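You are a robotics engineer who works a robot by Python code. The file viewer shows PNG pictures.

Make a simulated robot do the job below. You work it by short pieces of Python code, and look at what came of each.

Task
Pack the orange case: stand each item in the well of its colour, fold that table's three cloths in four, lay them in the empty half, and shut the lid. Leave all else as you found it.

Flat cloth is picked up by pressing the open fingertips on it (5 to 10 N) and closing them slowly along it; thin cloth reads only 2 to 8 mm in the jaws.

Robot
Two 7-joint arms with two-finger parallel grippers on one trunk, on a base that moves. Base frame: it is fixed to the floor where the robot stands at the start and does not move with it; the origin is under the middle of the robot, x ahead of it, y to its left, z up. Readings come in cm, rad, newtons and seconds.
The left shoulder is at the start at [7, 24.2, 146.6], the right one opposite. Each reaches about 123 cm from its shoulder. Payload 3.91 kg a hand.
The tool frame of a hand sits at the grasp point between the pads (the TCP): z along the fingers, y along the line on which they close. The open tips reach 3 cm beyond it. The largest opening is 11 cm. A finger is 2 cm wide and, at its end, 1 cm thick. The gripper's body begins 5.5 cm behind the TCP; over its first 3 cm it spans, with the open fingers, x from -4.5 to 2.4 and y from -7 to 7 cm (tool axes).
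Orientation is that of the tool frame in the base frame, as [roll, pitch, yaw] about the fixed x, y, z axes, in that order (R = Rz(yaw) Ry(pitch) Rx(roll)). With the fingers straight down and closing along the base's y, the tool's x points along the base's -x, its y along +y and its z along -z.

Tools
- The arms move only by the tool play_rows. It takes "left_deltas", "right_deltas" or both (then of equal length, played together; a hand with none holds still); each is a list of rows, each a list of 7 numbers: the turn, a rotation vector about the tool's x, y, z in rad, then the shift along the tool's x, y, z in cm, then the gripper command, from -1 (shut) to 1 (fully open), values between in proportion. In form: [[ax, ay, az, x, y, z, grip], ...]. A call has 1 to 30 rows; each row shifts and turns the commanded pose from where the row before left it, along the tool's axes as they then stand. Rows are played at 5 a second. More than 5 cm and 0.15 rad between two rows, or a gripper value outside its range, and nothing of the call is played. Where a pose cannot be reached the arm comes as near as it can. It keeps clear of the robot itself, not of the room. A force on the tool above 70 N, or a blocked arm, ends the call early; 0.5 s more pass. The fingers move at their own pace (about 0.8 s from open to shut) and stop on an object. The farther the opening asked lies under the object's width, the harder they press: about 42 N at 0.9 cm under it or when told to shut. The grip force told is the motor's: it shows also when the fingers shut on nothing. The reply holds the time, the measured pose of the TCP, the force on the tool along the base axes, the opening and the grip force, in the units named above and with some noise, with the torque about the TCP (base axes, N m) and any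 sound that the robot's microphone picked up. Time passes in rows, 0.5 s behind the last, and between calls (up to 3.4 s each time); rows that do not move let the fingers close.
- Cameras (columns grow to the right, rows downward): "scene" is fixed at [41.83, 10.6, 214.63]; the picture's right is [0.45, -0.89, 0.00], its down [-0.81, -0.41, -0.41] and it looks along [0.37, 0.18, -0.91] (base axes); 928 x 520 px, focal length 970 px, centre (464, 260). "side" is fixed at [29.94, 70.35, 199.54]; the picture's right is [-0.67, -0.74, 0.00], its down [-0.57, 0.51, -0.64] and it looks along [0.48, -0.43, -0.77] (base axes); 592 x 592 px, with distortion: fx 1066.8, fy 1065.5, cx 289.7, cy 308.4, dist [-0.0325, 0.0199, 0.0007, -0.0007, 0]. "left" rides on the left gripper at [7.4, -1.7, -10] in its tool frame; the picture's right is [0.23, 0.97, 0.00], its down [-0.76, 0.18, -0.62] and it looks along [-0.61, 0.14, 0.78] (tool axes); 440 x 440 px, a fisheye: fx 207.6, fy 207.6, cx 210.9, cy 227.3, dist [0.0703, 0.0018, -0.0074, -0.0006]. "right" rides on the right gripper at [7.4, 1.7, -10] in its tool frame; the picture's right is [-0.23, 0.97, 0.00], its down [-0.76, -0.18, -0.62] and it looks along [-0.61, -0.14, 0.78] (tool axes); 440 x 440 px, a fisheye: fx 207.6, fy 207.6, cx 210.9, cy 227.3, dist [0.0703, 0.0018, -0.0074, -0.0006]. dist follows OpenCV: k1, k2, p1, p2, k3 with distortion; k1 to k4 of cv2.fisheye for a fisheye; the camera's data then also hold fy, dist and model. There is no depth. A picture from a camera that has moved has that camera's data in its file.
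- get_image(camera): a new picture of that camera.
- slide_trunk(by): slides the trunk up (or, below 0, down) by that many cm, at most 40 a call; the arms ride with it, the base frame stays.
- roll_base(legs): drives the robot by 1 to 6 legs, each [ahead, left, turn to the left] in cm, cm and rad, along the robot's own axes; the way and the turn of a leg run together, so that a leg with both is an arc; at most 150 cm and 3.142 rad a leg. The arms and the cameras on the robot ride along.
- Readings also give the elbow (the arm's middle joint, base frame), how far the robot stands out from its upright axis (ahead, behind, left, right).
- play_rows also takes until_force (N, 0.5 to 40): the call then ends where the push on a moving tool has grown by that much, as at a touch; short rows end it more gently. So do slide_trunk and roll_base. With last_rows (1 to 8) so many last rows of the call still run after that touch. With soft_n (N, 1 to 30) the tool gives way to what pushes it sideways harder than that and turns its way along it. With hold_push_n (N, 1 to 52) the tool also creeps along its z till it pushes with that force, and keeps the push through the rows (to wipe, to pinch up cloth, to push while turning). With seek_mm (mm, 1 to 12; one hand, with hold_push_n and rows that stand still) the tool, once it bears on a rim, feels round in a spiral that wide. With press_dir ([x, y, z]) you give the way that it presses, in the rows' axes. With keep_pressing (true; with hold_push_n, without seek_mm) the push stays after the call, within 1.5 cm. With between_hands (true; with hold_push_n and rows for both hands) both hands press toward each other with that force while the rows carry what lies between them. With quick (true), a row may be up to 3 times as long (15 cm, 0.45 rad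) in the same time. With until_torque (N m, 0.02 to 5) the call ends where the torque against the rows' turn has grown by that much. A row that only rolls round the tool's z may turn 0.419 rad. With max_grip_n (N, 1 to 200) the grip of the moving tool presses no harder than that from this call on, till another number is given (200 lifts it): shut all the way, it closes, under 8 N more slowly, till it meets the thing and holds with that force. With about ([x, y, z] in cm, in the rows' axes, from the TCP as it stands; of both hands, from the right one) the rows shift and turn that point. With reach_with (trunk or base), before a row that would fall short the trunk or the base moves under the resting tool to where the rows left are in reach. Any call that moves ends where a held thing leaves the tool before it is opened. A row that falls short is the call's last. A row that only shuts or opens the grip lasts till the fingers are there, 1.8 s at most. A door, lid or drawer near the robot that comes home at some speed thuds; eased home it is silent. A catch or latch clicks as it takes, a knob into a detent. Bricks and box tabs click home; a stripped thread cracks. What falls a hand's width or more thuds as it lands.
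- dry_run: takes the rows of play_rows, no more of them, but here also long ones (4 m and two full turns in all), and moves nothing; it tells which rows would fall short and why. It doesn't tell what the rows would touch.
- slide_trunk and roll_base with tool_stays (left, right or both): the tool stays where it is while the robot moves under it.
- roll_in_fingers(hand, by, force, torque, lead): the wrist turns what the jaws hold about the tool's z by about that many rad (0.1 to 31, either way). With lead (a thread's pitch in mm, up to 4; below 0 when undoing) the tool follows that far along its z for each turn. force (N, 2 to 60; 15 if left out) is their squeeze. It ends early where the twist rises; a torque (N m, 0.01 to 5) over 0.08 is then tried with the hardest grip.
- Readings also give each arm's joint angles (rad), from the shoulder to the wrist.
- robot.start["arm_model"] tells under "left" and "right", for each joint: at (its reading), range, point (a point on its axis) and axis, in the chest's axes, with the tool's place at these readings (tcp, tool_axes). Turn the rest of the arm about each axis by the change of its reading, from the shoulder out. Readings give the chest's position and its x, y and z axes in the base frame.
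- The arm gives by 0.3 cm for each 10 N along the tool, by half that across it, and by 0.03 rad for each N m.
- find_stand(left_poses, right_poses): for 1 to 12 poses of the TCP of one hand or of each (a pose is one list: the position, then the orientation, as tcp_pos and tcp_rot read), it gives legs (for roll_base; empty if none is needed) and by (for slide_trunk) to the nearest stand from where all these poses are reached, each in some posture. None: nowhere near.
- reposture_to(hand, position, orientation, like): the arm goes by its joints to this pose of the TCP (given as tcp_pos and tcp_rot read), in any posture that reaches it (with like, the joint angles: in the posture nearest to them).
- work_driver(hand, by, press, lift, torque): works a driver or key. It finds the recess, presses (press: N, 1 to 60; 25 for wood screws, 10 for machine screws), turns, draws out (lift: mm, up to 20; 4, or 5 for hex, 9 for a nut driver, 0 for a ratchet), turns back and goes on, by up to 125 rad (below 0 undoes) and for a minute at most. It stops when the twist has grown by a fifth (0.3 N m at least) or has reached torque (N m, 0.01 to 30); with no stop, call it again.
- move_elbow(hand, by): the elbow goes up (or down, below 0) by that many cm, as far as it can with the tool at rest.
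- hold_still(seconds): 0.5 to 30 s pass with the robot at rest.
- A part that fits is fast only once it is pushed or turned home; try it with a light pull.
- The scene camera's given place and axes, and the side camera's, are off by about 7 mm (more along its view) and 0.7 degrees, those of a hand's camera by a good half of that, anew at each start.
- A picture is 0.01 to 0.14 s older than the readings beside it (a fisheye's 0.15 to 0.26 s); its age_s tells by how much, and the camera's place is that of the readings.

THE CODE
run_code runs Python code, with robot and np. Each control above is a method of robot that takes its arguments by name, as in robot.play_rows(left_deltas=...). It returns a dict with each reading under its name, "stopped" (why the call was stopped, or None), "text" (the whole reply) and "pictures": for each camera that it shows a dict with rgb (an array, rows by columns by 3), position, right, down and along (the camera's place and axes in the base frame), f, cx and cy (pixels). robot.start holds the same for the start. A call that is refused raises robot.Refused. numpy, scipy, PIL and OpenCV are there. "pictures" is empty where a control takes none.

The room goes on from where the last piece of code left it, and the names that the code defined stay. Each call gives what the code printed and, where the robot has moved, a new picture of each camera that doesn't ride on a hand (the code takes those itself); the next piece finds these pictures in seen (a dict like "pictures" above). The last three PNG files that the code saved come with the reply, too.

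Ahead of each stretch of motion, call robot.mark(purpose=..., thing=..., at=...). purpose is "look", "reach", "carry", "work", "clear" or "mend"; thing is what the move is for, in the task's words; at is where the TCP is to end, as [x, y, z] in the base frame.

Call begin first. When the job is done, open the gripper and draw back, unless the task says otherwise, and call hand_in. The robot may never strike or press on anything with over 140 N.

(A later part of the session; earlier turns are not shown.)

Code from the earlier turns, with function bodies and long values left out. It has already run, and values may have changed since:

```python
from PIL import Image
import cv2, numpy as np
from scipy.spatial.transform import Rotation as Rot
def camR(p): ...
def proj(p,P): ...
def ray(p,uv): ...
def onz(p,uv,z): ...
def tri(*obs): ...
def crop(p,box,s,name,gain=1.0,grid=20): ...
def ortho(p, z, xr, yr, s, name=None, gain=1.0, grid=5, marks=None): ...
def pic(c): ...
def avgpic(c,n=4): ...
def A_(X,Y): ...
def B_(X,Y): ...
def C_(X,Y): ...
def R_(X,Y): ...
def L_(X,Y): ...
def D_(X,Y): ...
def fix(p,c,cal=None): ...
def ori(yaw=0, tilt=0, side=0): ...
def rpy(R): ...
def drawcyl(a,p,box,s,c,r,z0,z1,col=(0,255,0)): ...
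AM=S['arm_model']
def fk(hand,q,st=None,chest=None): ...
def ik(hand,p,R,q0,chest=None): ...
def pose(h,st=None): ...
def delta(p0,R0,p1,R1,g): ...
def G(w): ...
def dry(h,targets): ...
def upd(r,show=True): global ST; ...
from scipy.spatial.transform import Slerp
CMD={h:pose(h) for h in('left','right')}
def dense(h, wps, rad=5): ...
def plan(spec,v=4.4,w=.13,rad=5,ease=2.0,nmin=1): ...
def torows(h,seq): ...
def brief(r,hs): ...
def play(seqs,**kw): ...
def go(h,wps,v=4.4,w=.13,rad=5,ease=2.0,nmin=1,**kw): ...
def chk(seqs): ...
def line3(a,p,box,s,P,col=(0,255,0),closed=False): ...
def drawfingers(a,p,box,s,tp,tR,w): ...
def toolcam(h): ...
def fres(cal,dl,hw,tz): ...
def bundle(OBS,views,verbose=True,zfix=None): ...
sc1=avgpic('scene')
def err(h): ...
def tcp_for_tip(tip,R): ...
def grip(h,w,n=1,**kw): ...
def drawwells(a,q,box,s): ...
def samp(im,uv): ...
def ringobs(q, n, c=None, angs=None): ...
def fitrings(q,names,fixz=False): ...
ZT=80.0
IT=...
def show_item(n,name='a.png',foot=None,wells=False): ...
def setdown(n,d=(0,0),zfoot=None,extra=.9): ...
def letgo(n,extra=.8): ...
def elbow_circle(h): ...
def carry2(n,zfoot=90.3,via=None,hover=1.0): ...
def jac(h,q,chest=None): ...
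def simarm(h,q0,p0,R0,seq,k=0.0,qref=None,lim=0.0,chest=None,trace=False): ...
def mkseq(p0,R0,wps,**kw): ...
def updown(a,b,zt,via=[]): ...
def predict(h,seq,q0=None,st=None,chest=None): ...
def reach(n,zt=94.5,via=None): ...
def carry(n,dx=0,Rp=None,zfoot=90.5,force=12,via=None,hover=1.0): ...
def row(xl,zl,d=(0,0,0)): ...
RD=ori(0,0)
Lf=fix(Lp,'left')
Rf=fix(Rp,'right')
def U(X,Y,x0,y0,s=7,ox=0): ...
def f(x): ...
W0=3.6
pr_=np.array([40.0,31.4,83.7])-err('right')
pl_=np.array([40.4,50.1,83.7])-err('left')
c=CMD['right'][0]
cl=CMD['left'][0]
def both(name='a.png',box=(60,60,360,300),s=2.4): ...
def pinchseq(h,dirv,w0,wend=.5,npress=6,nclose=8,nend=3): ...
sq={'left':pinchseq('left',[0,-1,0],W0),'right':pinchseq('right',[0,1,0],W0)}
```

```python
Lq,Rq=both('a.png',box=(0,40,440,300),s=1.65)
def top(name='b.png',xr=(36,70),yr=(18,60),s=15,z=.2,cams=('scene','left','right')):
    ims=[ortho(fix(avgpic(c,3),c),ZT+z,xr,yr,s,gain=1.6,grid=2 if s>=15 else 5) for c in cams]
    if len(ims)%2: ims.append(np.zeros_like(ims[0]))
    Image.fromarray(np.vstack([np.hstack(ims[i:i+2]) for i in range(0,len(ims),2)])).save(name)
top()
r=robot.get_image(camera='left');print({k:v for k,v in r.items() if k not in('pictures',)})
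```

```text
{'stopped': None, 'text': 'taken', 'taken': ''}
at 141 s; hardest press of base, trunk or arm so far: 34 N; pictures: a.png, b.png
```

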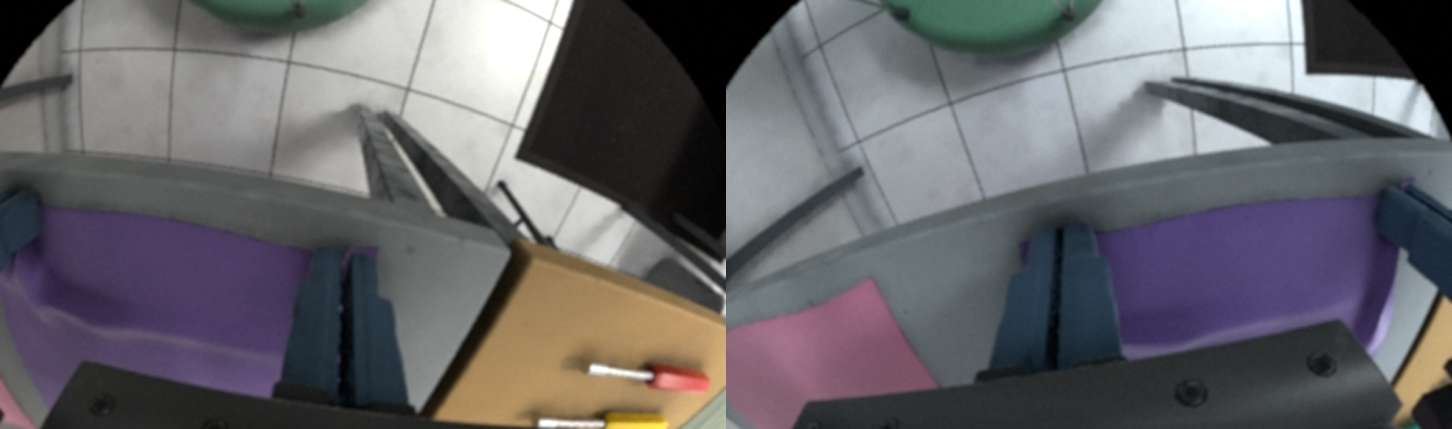

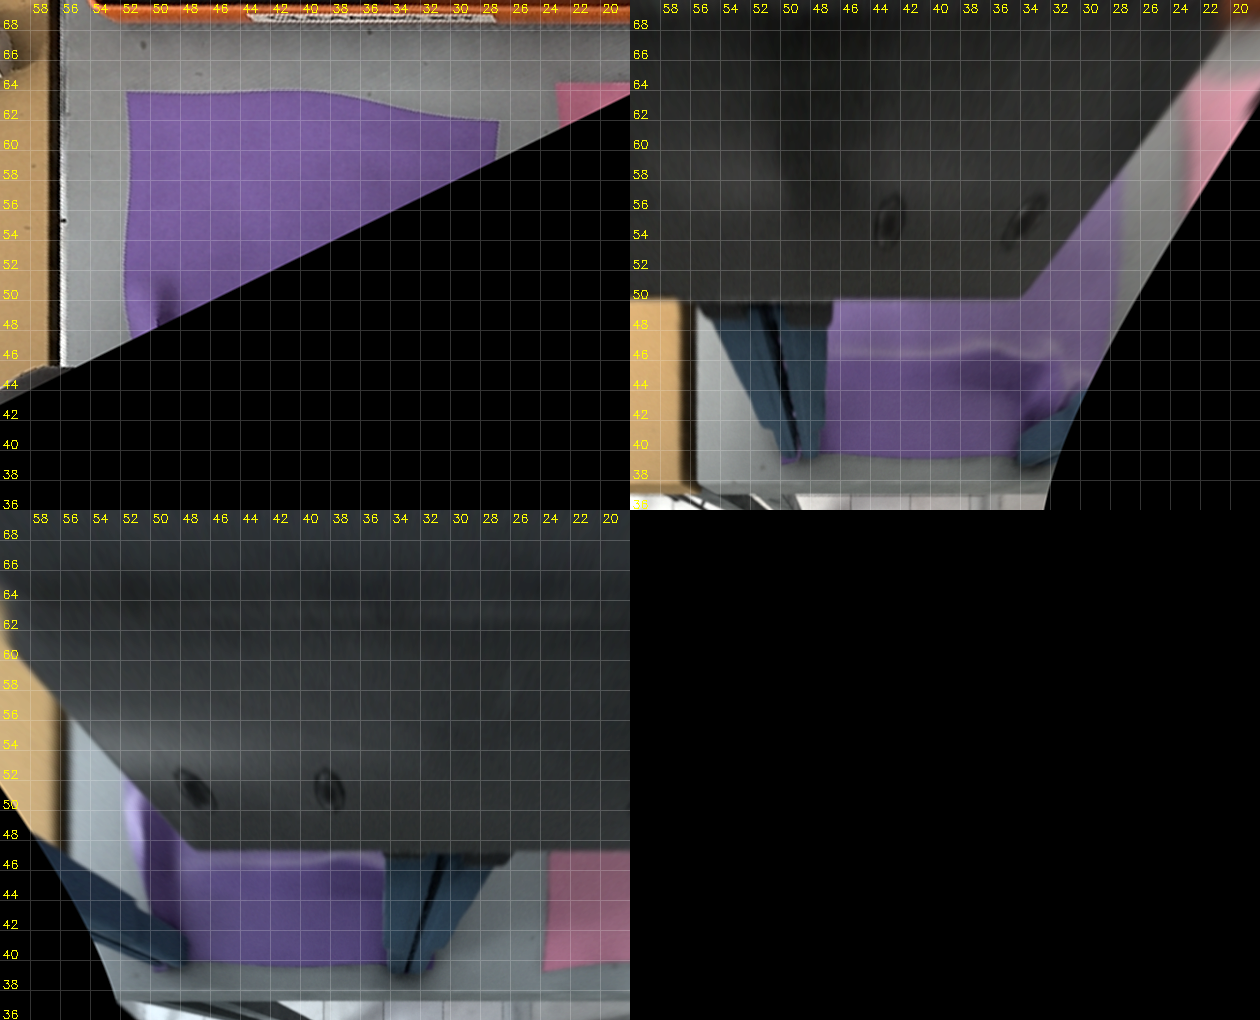

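```python
def arcseq(h,end_tip,R1,b,n=16,rot_from=.45,pw=1.0):
    p0,R0=CMD[h];t0=p0+3*R0[:,2];end_tip=np.array(end_tip,float);sl=Slerp([0,1],Rot.from_matrix([R0,R1]));s=[]
    for k in range(1,n+1):
        u=k/n;u=.35*u+.65*(3*u*u-2*u**3);th=np.pi*u
        tip=t0+(end_tip-t0)*(1-np.cos(th))/2+[0,0,b*np.sin(th)**pw if k<n else 0]
        R=sl(np.clip((u-rot_from)/(1-rot_from),0,1)).as_matrix();s.append((tip-3*R[:,2],R,0))
    return s
for h in CMD: CMD[h]=(CMD[h][0],RD)
sq={'left':arcseq('left',[62.8,48.0,81.8],ori(0,-15),9.3),'right':arcseq('right',[61.6,32.3,81.8],ori(0,-12),9.3,rot_from=.6)}
print(chk(sq))
for h in sq: print(h,predict(h,sq[h]))
```

```text
every row is in reach
left {'el_ymin': np.float64(78.5), 'el_zmin': np.float64(106.2), 'wr_ymin': np.float64(47.6), 'el': array([ 28.37,  78.49, 106.21]), 'wr': array([ 67.69,  47.62, 103.58]), 'q': array([ 0.44,  0.6 , -0.82,  1.68,  0.89, -1.77,  0.73]), 'margin': np.float64(0.23)}
right {'el_ymin': np.float64(-6.4), 'el_zmin': np.float64(93.1), 'wr_ymin': np.float64(31.9), 'el': array([26.62,  1.01, 96.37]), 'wr': array([ 65.32,  31.88, 103.86]), 'q': array([ 0.33,  0.05, -0.67,  1.57,  0.39, -1.94,  0.73]), 'margin': np.float64(-0.01)}
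at 141 s; hardest press of base, trunk or arm so far: 34 N; pictures: scene, side
```

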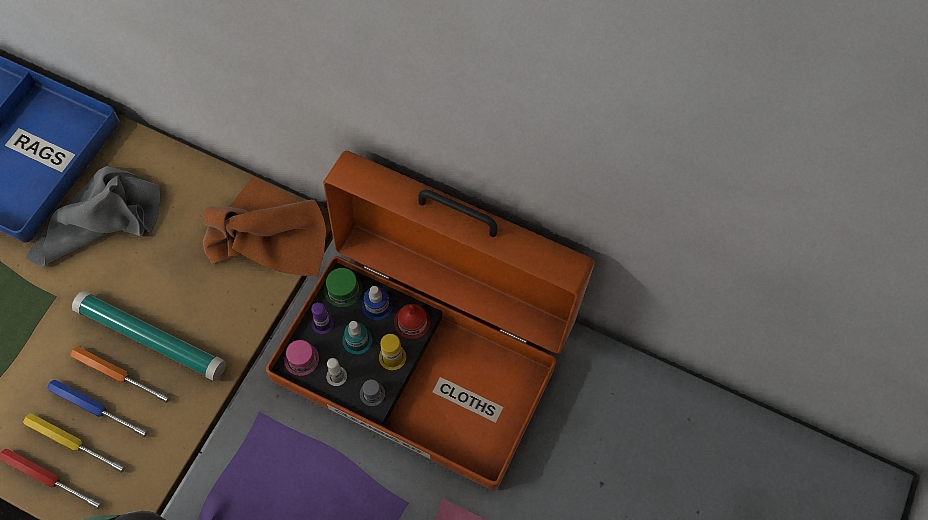

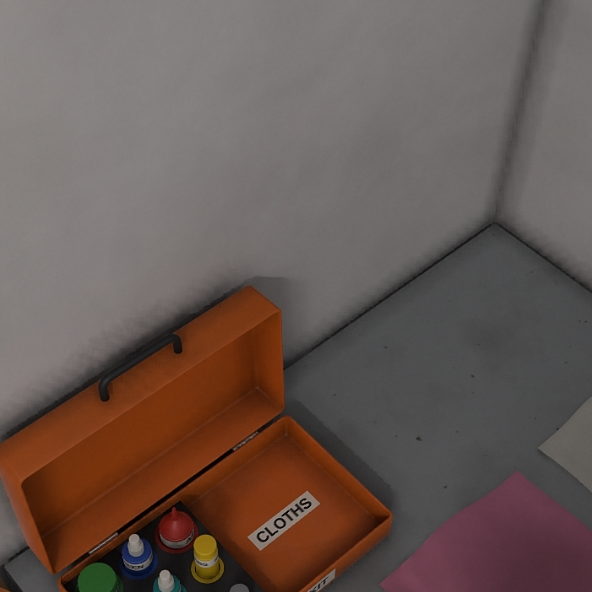

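```python
robot.mark(purpose='work',thing='purple cloth, first fold',at=[62,32.3,84.8])
r=play({h:s[:8] for h,s in sq.items()})
Lq,Rq=both('a.png',box=(0,40,440,300),s=1.65)
```

```text
left pos [51.79 48.2  92.84] err [ 0.13 -0.1  -0.44] rot err [-0.21  0.01 -0.2 ] F [0.4, -0.3, -0.1] open 0.28 gF 6.7 elbow [19.9, 86.5, 108.4] q [0.262, 0.78, -0.77, 2.145, 0.756, -1.714, 0.934]
right pos [50.9  32.54 92.93] err [ 0.09 -0.09 -0.36] rot err [0.02 0.11 0.09] F [0.2, 0.2, -0.3] open 0.17 gF 42.2 elbow [19.6, -2.9, 94.1] q [0.187, 0.136, -0.78, 1.99, 0.251, -2.011, 0.871]
  stopped: None ['t: 143.9', "left joints allow a turn about the tool's z of: [4.189, -2.443]", "right joints allow a turn about the tool's z of: [2.094, -5.061]", 'hardest press of base, trunk or arm so far: 34 N', 'stops so far: 1'] chest z 146.5
at 144 s; hardest press of base, trunk or arm so far: 34 N; pictures: scene, side, a.png
```

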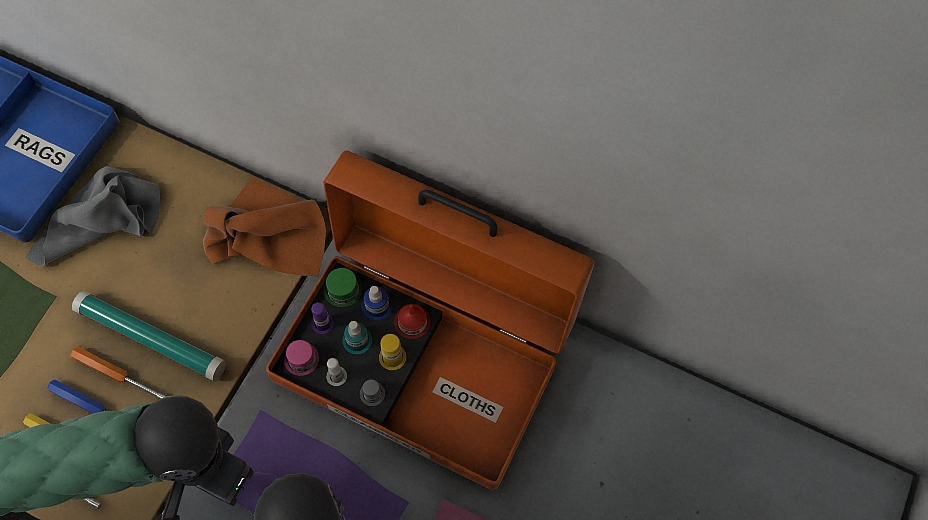

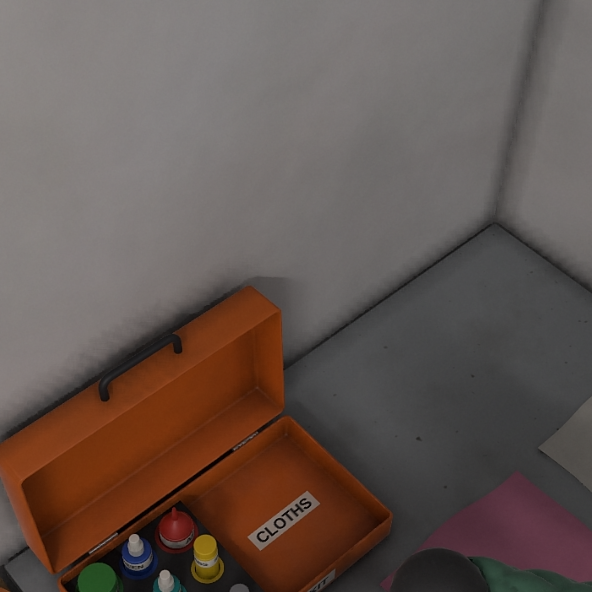

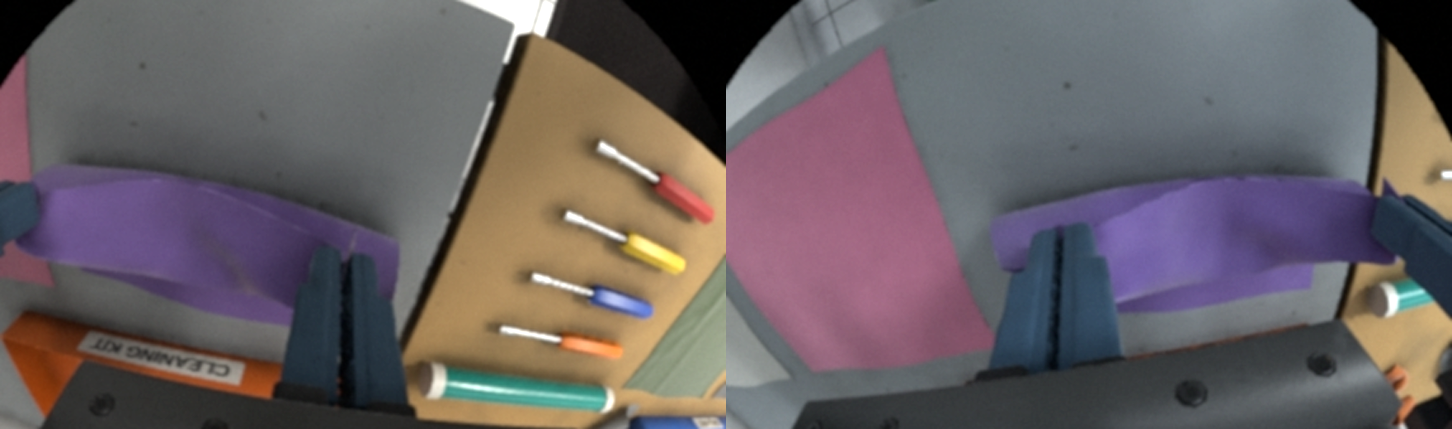

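```python
r=play({h:s[8:] for h,s in sq.items()})
Lq,Rq=both('a.png',box=(0,20,440,300),s=1.65)
top(xr=(42,72))
```

```text
left pos [63.62 47.95 84.37] err [ 0.04 -0.05 -0.33] rot err [ 0.09  0.18 -0.12] F [0.3, -0.6, 0.3] open 0.28 gF 6.3 elbow [28.6, 78.7, 105.7] q [0.431, 0.6, -0.806, 1.689, 0.885, -1.775, 0.733]
right pos [62.15 32.28 84.57] err [-0.07 -0.02 -0.16] rot err [-0.2   0.2   0.13] F [-0.1, 0.3, 0.1] open 0.17 gF 42.1 elbow [26.8, 1.1, 96.1] q [0.321, 0.058, -0.675, 1.581, 0.389, -1.95, 0.737]
  stopped: None ['t: 146.8', "left joints allow a turn about the tool's z of: [3.84, -2.618]", "right joints allow a turn about the tool's z of: [1.047, -4.189]", 'hardest press of base, trunk or arm so far: 34 N', 'stops so far: 1'] chest z 146.5
at 147 s; hardest press of base, trunk or arm so far: 34 N; pictures: scene, side, a.png, b.png
```

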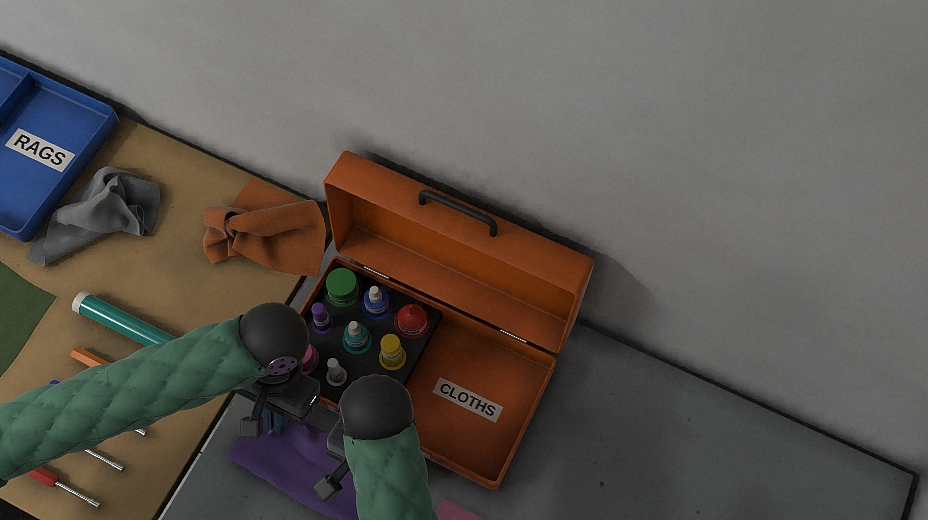

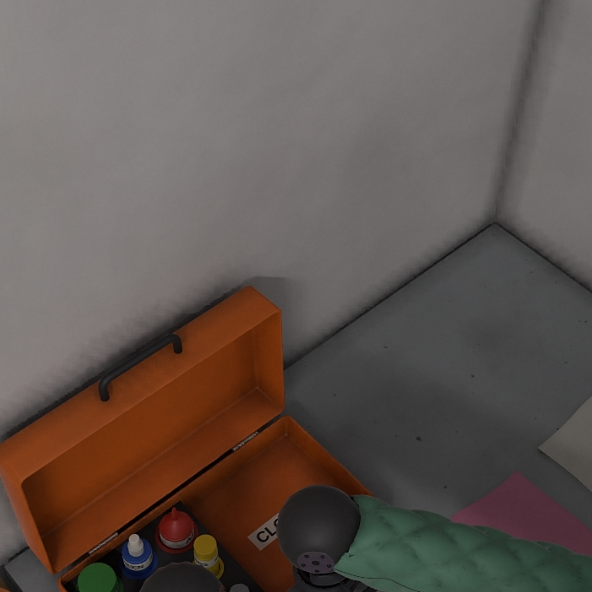

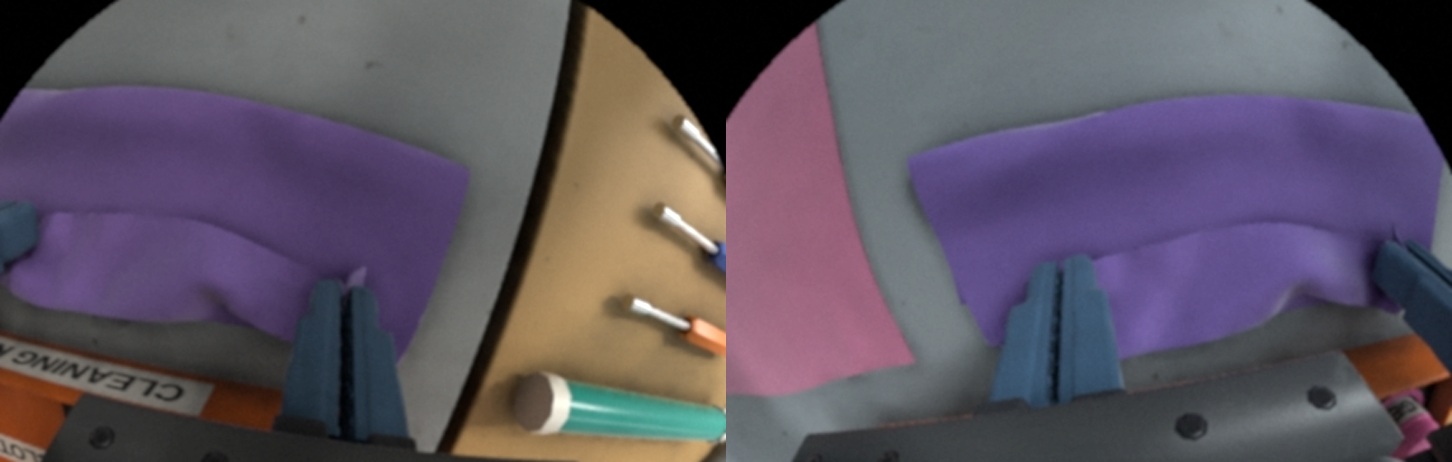

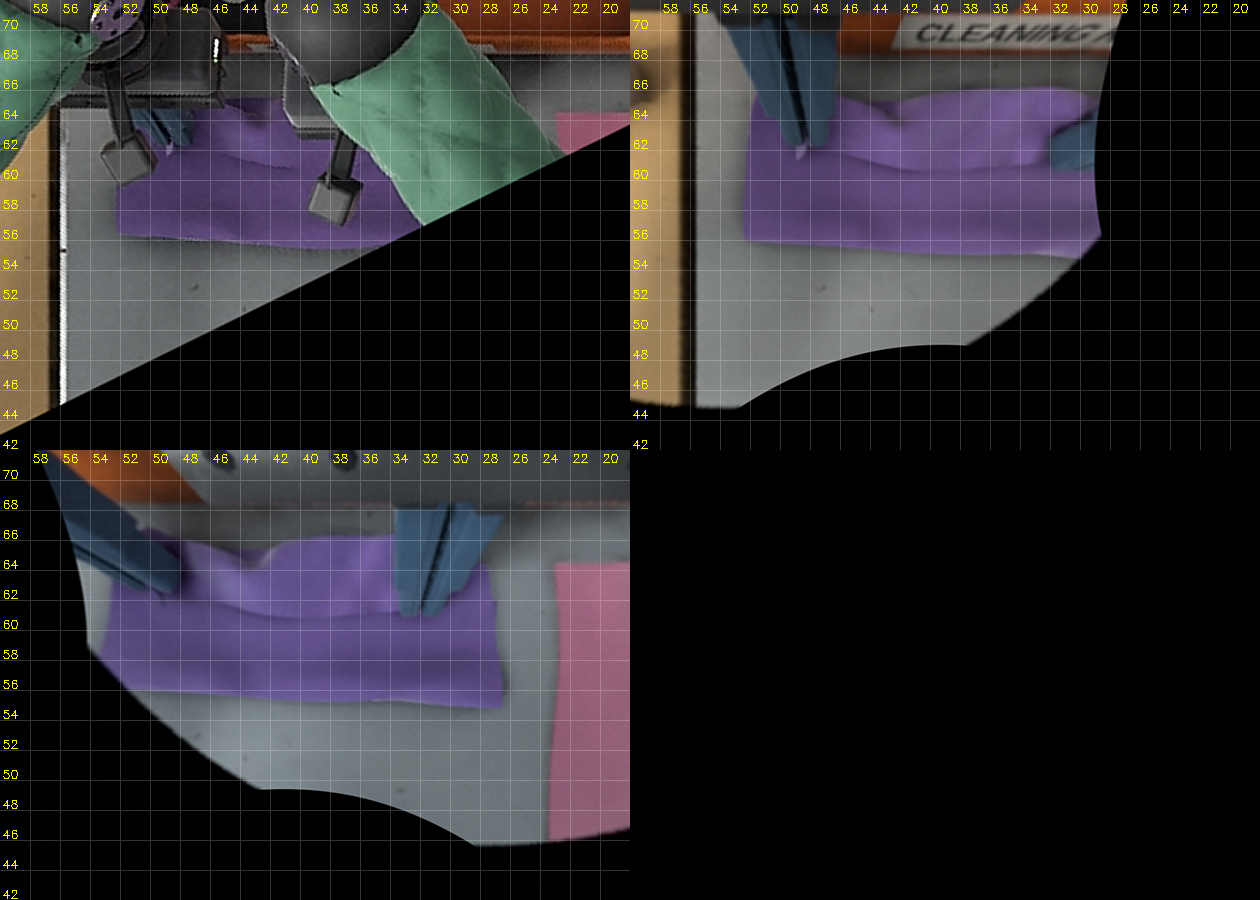

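```python
def tipw(tip,tilt,w=0,yaw=0,side=0):
    R=ori(yaw,tilt,side);return (tcp_for_tip(tip,R),R,w)
for tl in(15,22,30):
  spec={h:[tipw([60,y,92],5),tipw([53,y,103],tl-3),tipw([45,y,105],tl)] for h,y in(('left',48.0),('right',32.3))}
  sq=plan(spec,v=3.5,rad=6);print(tl,len(sq['left']),chk(sq))
  for h in sq: print('  ',h,predict(h,sq[h]))
```

```text
15 12 left hand would fall short: row 12 (row 12: joint 4 at its end (1 is at the shoulder); short by 1.2 cm and 0.0 rad; the last pose is in reach with the trunk moved by -45.0 cm; with reach_with the robot looks for a place from which the rows are in reach)
   left {'el_ymin': np.float64(79.2), 'el_zmin': np.float64(106.1), 'wr_ymin': np.float64(47.5), 'el': array([ 17.66,  90.85, 112.61]), 'wr': array([ 38.48,  47.52, 126.59]), 'q': array([ 0.23,  0.9 , -0.71,  2.55,  0.62, -1.8 ,  1.11]), 'margin': np.float64(-0.04)}
   right {'el_ymin': np.float64(-2.6), 'el_zmin': np.float64(94.5), 'wr_ymin': np.float64(31.8), 'el': array([21.53, -2.65, 94.53]), 'wr': array([ 38.4 ,  31.84, 126.66]), 'q': array([ 0.23,  0.13, -0.91,  2.33,  0.07, -2.2 ,  0.95]), 'margin': np.float64(-0.2)}
22 12 left hand would fall short: row 11, 12 (row 11: joint 4 at its end (1 is at the shoulder); short by 1.8 cm and 0.017 rad; the last pose is in reach with the trunk moved by -50.0 cm; with reach_with the robot looks for a place from which the rows are in reach)
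   left {'el_ymin': np.float64(79.2), 'el_zmin': np.float64(106.1), 'wr_ymin': np.float64(47.5), 'el': array([ 15.99,  91.69, 113.14]), 'wr': array([ 35.93,  47.53, 125.73]), 'q': array([ 0.19,  0.92, -0.73,  2.58,  0.47, -1.72,  1.12]), 'margin': np.float64(-0.07)}
   right {'el_ymin': np.float64(-4.5), 'el_zmin': np.float64(94.6), 'wr_ymin': np.float64(31.8), 'el': array([21.19, -4.48, 94.62]), 'wr': array([ 35.86,  31.84, 125.79]), 'q': array([ 0.23,  0.17, -0.97,  2.36, -0.04, -2.13,  0.96]), 'margin': np.float64(-0.12)}
30 12 left hand would fall short: row 10, 11, 12 (row 10: joint 4 at its end (1 is at the shoulder); short by 0.7 cm and 0.0 rad; the last pose is in reach with the trunk moved by -55.0 cm; with reach_with the robot looks for a place from which the rows are in reach)
   left {'el_ymin': np.float64(79.2), 'el_zmin': np.float64(106.1), 'wr_ymin': np.float64(47.5), 'el': array([ 13.89,  92.46, 113.6 ]), 'wr': array([ 33.18,  47.54, 124.37]), 'q': array([ 0.13,  0.95, -0.76,  2.61,  0.28, -1.64,  1.13]), 'margin': np.float64(-0.1)}
   right {'el_ymin': np.float64(-6.4), 'el_zmin': np.float64(94.7), 'wr_ymin': np.float64(31.8), 'el': array([20.55, -6.43, 94.71]), 'wr': array([ 33.1 ,  31.84, 124.43]), 'q': array([ 0.22,  0.21, -1.04,  2.38, -0.18, -2.04,  0.96]), 'margin': np.float64(-0.03)}
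at 147 s; hardest press of base, trunk or arm so far: 34 N; pictures: scene, side
```

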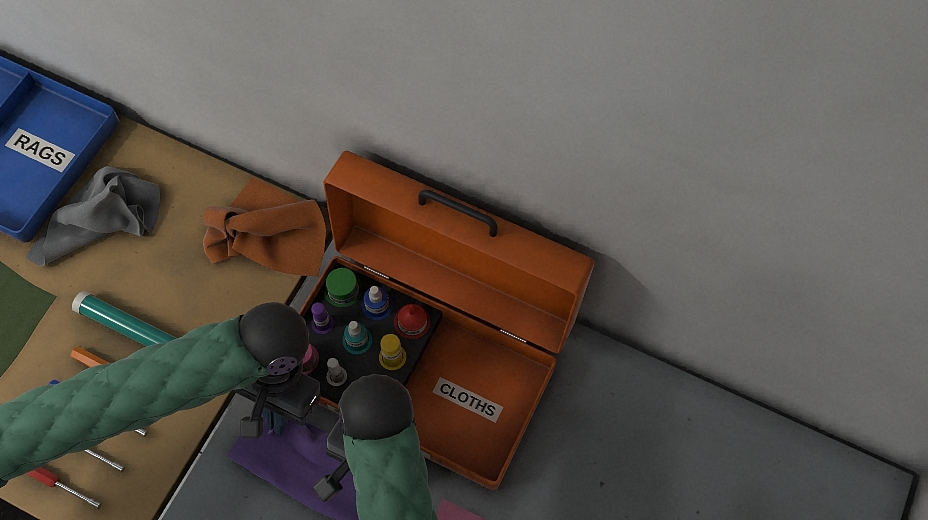

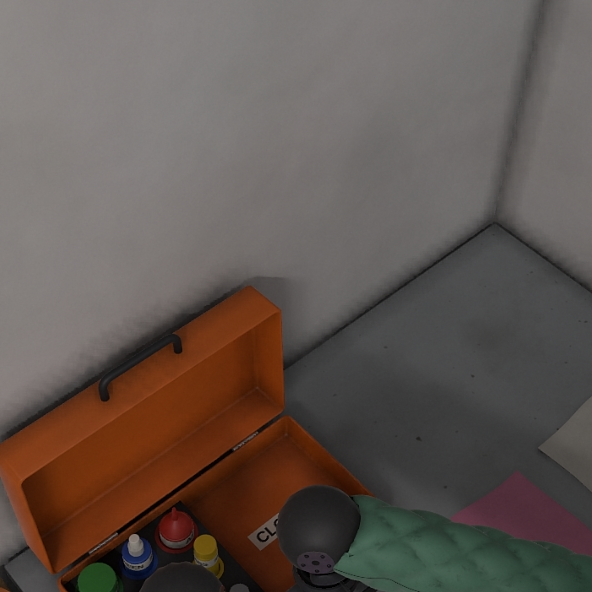

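```python
def simarm(h,q0,p0,R0,seq,k=0.0,qref=None,lim=0.0,chest=None,trace=False):
    q=np.array(q0,float);a,B,J,ps=jac(h,q,chest);dp=a-p0;dR=B@R0.T;tr=[]
    lo,hi=np.array(AM[h]['range']).T
    for p,R,*_ in seq:
        for it in range(4):
            a,B,J,ps=jac(h,q,chest);e=np.r_[p+dp-a,Rot.from_matrix(dR@R@B.T).as_rotvec()];dq=np.linalg.pinv(J)@e
            bad=(q+dq<lo)|(q+dq>hi)
            if bad.any():
                d0=np.where(bad,np.clip(q+dq,lo,hi)-q,0);W=np.diag([1,1,1,30,30,30.]);Jf=W@J*(~bad)
                dq=d0+Jf.T@np.linalg.solve(Jf@Jf.T+1.0*np.eye(6),W@(e-J@d0))
            q=np.clip(q+dq,lo,hi)
        tr.append((q.copy(),jac(h,q,chest)[3]))
    return tr
for tl,xt in((5,45),(8,46),(12,46)):
  spec={h:[tipw([60,y,92],0),tipw([53,y,103],tl-3),tipw([xt,y,104.5],tl)] for h,y in(('left',48.0),('right',32.3))}
  sq=plan(spec,v=3.5,rad=6);print(tl,len(sq['left']),chk(sq))
  for h in sq: print('  ',h,predict(h,sq[h]))
```

```text
5 12 every row is in reach
   left {'el_ymin': np.float64(79.1), 'el_zmin': np.float64(106.0), 'wr_ymin': np.float64(47.5), 'el': array([ 19.52,  89.46, 111.63]), 'wr': array([ 42.25,  47.51, 126.77]), 'q': array([ 0.27,  0.86, -0.68,  2.49,  0.81, -1.89,  1.1 ]), 'margin': np.float64(0.03)}
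   right {'el_ymin': np.float64(-14.5), 'el_zmin': np.float64(95.9), 'wr_ymin': np.float64(31.8), 'el': array([ 41.32, -14.5 , 107.92]), 'wr': array([ 42.18,  31.84, 126.84]), 'q': array([ 0.71,  0.37, -1.25,  2.27,  0.78, -2.01,  1.57]), 'margin': np.float64(0.0)}
8 11 every row is in reach
   left {'el_ymin': np.float64(79.1), 'el_zmin': np.float64(106.1), 'wr_ymin': np.float64(47.5), 'el': array([ 19.48,  89.64, 111.83]), 'wr': array([ 42.11,  47.51, 126.64]), 'q': array([ 0.27,  0.86, -0.69,  2.49,  0.76, -1.86,  1.09]), 'margin': np.float64(0.03)}
   right {'el_ymin': np.float64(-14.5), 'el_zmin': np.float64(95.9), 'wr_ymin': np.float64(31.8), 'el': array([ 41.14, -14.49, 107.76]), 'wr': array([ 42.03,  31.84, 126.7 ]), 'q': array([ 0.7 ,  0.37, -1.25,  2.28,  0.72, -2.01,  1.54]), 'margin': np.float64(0.0)}
12 11 every row is in reach
   left {'el_ymin': np.float64(79.1), 'el_zmin': np.float64(106.1), 'wr_ymin': np.float64(47.5), 'el': array([ 18.64,  90.21, 112.18]), 'wr': array([ 40.59,  47.51, 126.36]), 'q': array([ 0.25,  0.88, -0.7 ,  2.51,  0.68, -1.82,  1.09]), 'margin': np.float64(0.0)}
   right {'el_ymin': np.float64(-14.6), 'el_zmin': np.float64(95.9), 'wr_ymin': np.float64(31.8), 'el': array([ 40.99, -14.56, 107.66]), 'wr': array([ 40.52,  31.84, 126.43]), 'q': array([ 0.7 ,  0.37, -1.27,  2.3 ,  0.64, -2.01,  1.54]), 'margin': np.float64(0.0)}
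at 147 s; hardest press of base, trunk or arm so far: 34 N; pictures: scene, side
```

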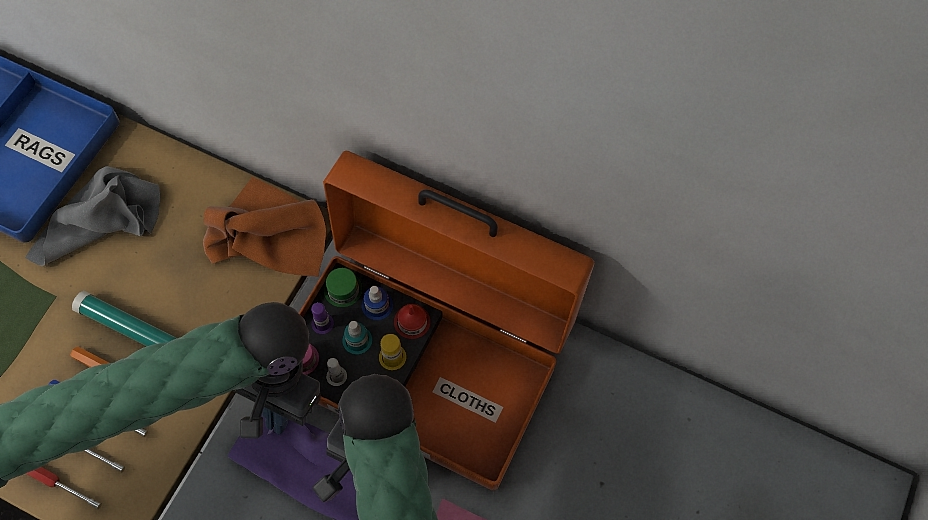

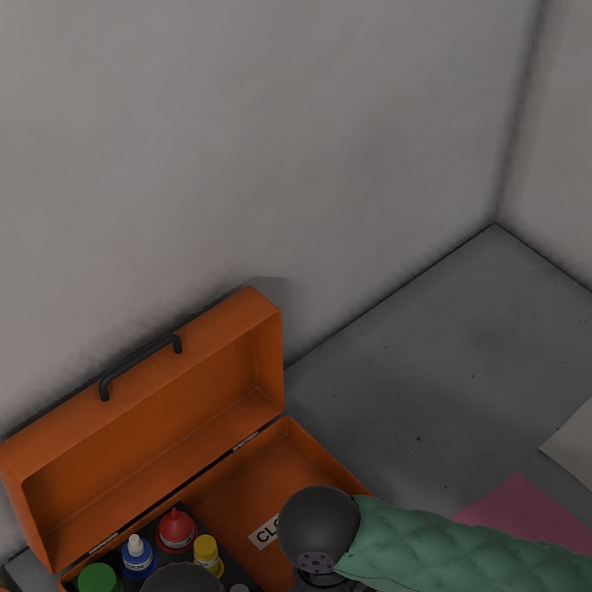

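```python
spec={h:[tipw([60,y,92],0),tipw([53,y,103],3),tipw([45.5,y,104.8],6)] for h,y in(('left',48.0),('right',32.3))}
sq=plan(spec,v=2.8,rad=6,ease=3)
robot.mark(purpose='mend',thing='purple cloth, lift to hang for the first fold',at=[45.2,32.3,107.8])
r=play(sq)
Lq,Rq=both('a.png',box=(0,20,440,300),s=1.65)
```

```text
left pos [ 45.29  47.96 107.52] err [ 0.1  -0.04 -0.26] rot err [ 0.02  0.38 -0.09] F [0.5, -0.1, 0.2] open 0.28 gF 6.1 elbow [22.4, 92.2, 115.8] q [0.391, 0.932, -0.819, 2.484, 0.85, -1.801, 1.18]
right pos [ 45.18  32.23 107.57] err [-0.01 -0.07 -0.21] rot err [0.09 0.21 0.22] F [0.6, -0.4, -0.6] open 0.17 gF 41.6 elbow [42.4, -14.9, 109.1] q [0.737, 0.379, -1.272, 2.276, 0.789, -1.979, 1.585]
  stopped: None ['t: 150.3', "left joints allow a turn about the tool's z of: [4.363, -2.094]", "right joints allow a turn about the tool's z of: [1.396, -5.411]", 'hardest press of base, trunk or arm so far: 34 N', 'stops so far: 1'] chest z 146.51
at 151 s; hardest press of base, trunk or arm so far: 34 N; pictures: scene, side, a.png
```

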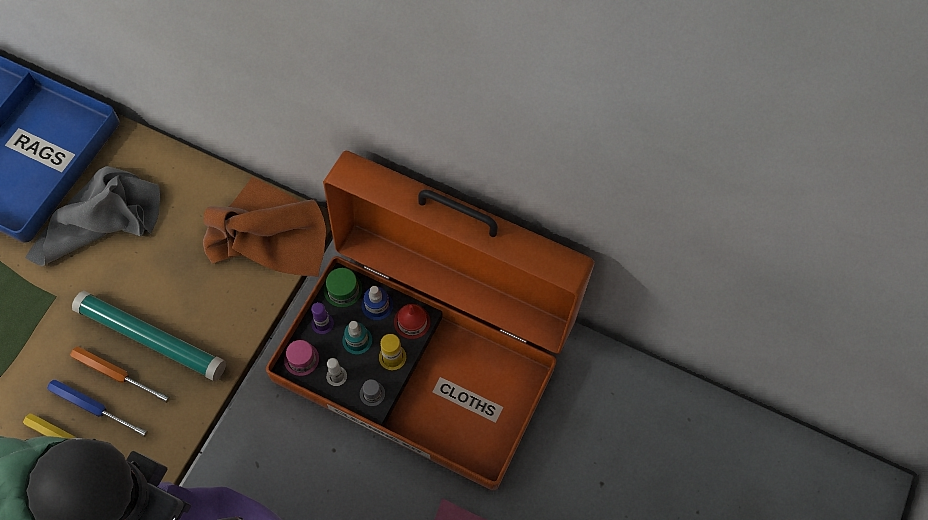

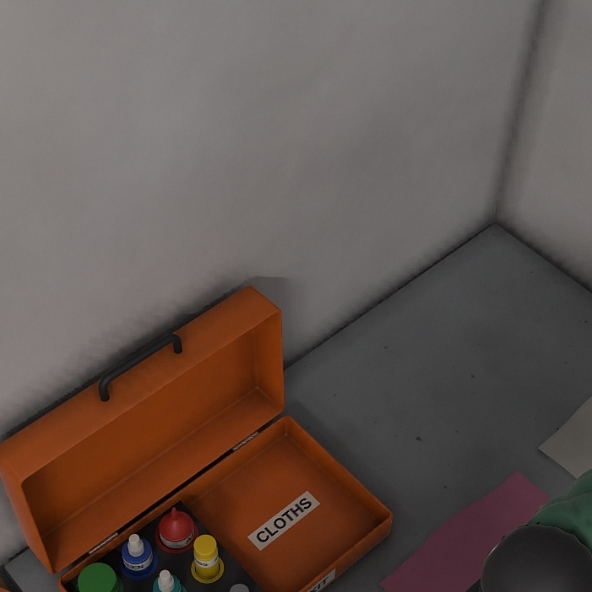

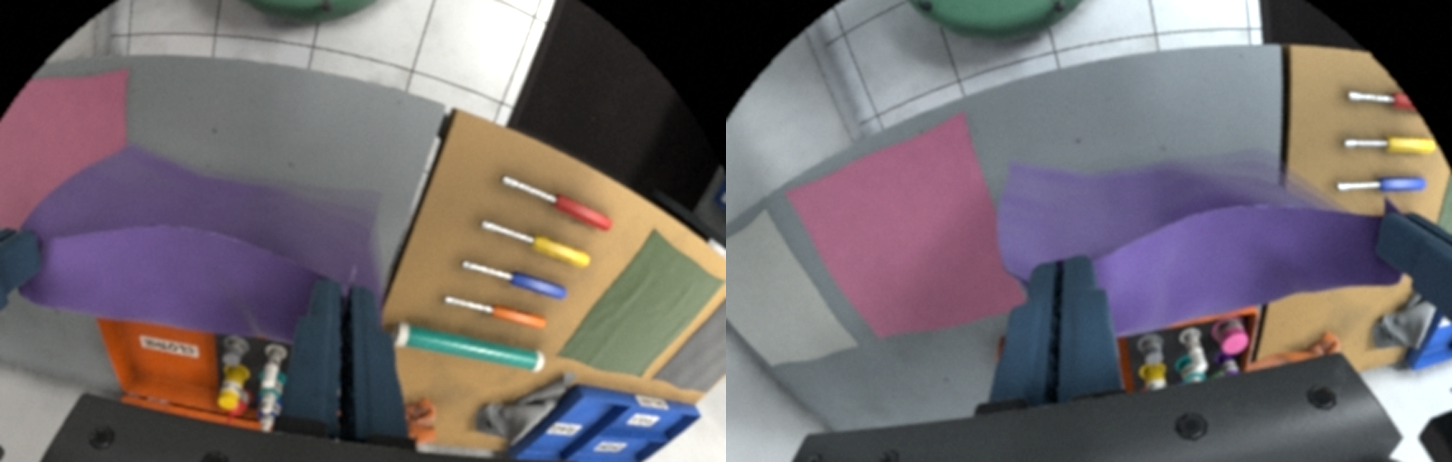

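```python
Lq=fix(pic('left'),'left');Rq=fix(pic('right'),'right')
Image.fromarray(np.vstack([crop(Lq,(0,80,300,240),4,None,1.5),crop(Rq,(140,80,440,240),4,None,1.7)])).save('a.png')
```

```text
at 154 s; hardest press of base, trunk or arm so far: 34 N; pictures: a.png
```

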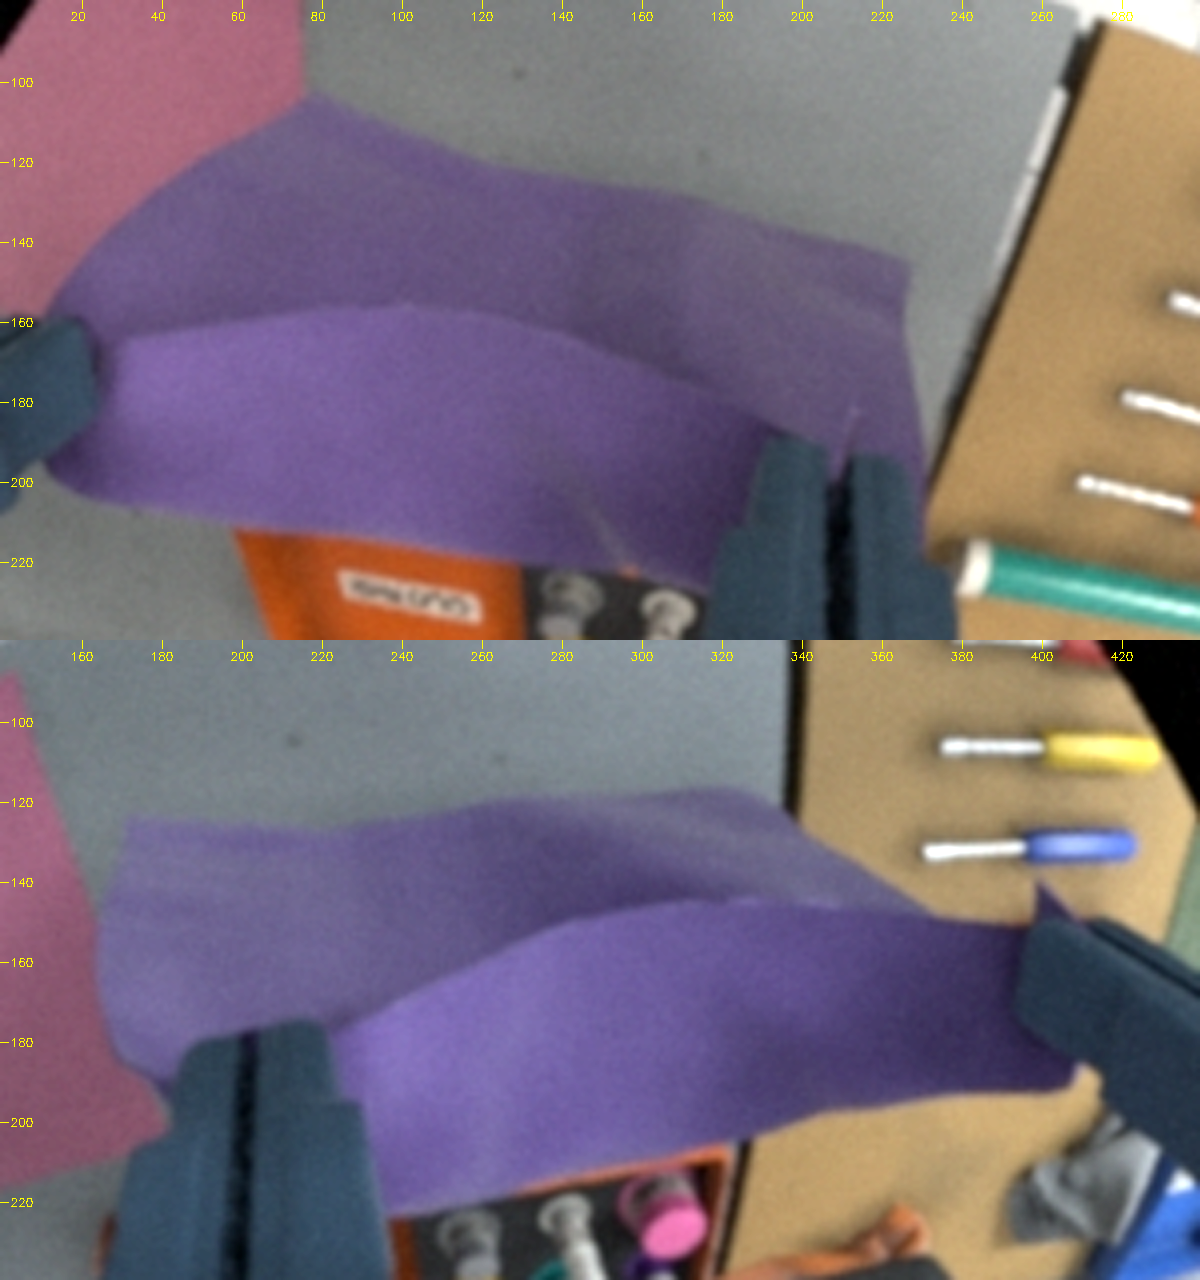

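```python
def uL(X,Y): return (X/4-.5,80+Y/4-.5)
def uR(X,Y): return (140+X/4-.5,80+(Y-640)/4-.5)
print('low right',tri((Lq,uL(312,95)),(Rq,uR(128,815))))
print('low left',tri((Lq,uL(911,263)),(Rq,uR(745,790))))
print('left corner',tri((Lq,uL(856,408)),(Rq,uR(1037,880))))
```

```text
low right (array([45.25, 27.45, 85.89]), [0.08, 0.08])
low left (array([48.89, 51.33, 84.31]), [0.01, 0.01])
left corner (array([ 44.64,  48.3 , 103.09]), [0.03, 0.03])
at 154 s; hardest press of base, trunk or arm so far: 34 N; pictures: none, as the robot has not moved
```

```python
spec={h:[tipw([45.8,y,100.3],5),tipw([60.3,y,87.3],0)] for h,y in(('left',48.0),('right',32.3))}
sq=plan(spec,v=2.0,rad=2.5,ease=2.5);print(len(sq['left']),chk(sq))
for h in sq: print('  ',h,predict(h,sq[h]))
robot.mark(purpose='work',thing='purple cloth, first fold',at=[60.3,32.3,90.3])
r=play(sq)
Lq,Rq=both('a.png',box=(0,20,440,300),s=1.65)
top(xr=(40,70))
```

```text
15 every row is in reach
   left {'el_ymin': np.float64(85.1), 'el_zmin': np.float64(110.4), 'wr_ymin': np.float64(47.4), 'el': array([ 26.48,  85.12, 110.39]), 'wr': array([ 59.41,  47.42, 109.58]), 'q': array([ 0.44,  0.76, -0.91,  1.95,  0.8 , -1.61,  0.9 ]), 'margin': np.float64(0.04)}
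   right {'el_ymin': np.float64(-16.8), 'el_zmin': np.float64(108.3), 'wr_ymin': np.float64(31.7), 'el': array([ 41.65, -15.16, 108.6 ]), 'wr': array([ 59.26,  31.69, 109.6 ]), 'q': array([ 0.72,  0.38, -1.29,  1.79,  0.79, -1.63,  1.26]), 'margin': np.float64(0.04)}
left pos [60.28 48.01 90.05] err [-0.02  0.01 -0.25] rot err [-0.21 -0.29 -0.09] F [0.2, -0.2, 0.2] open 0.28 gF 6.1 elbow [26.3, 85.5, 110.3] q [0.435, 0.761, -0.899, 1.962, 0.792, -1.6, 0.904]
right pos [60.28 32.28 90.13] err [-0.02 -0.02 -0.17] rot err [-0.21 -0.11  0.21] F [-0.3, 0.2, 0.0] open 0.17 gF 42.5 elbow [45.3, -15.8, 112.6] q [0.833, 0.4, -1.421, 1.791, 0.871, -1.56, 1.34]
  stopped: None ['t: 157.1', "left joints allow a turn about the tool's z of: [4.189, -2.967]", "right joints allow a turn about the tool's z of: [2.443, -4.712]", 'hardest press of base, trunk or arm so far: 34 N', 'stops so far: 1'] chest z 146.56
at 157 s; hardest press of base, trunk or arm so far: 34 N; pictures: scene, side, a.png, b.png
```

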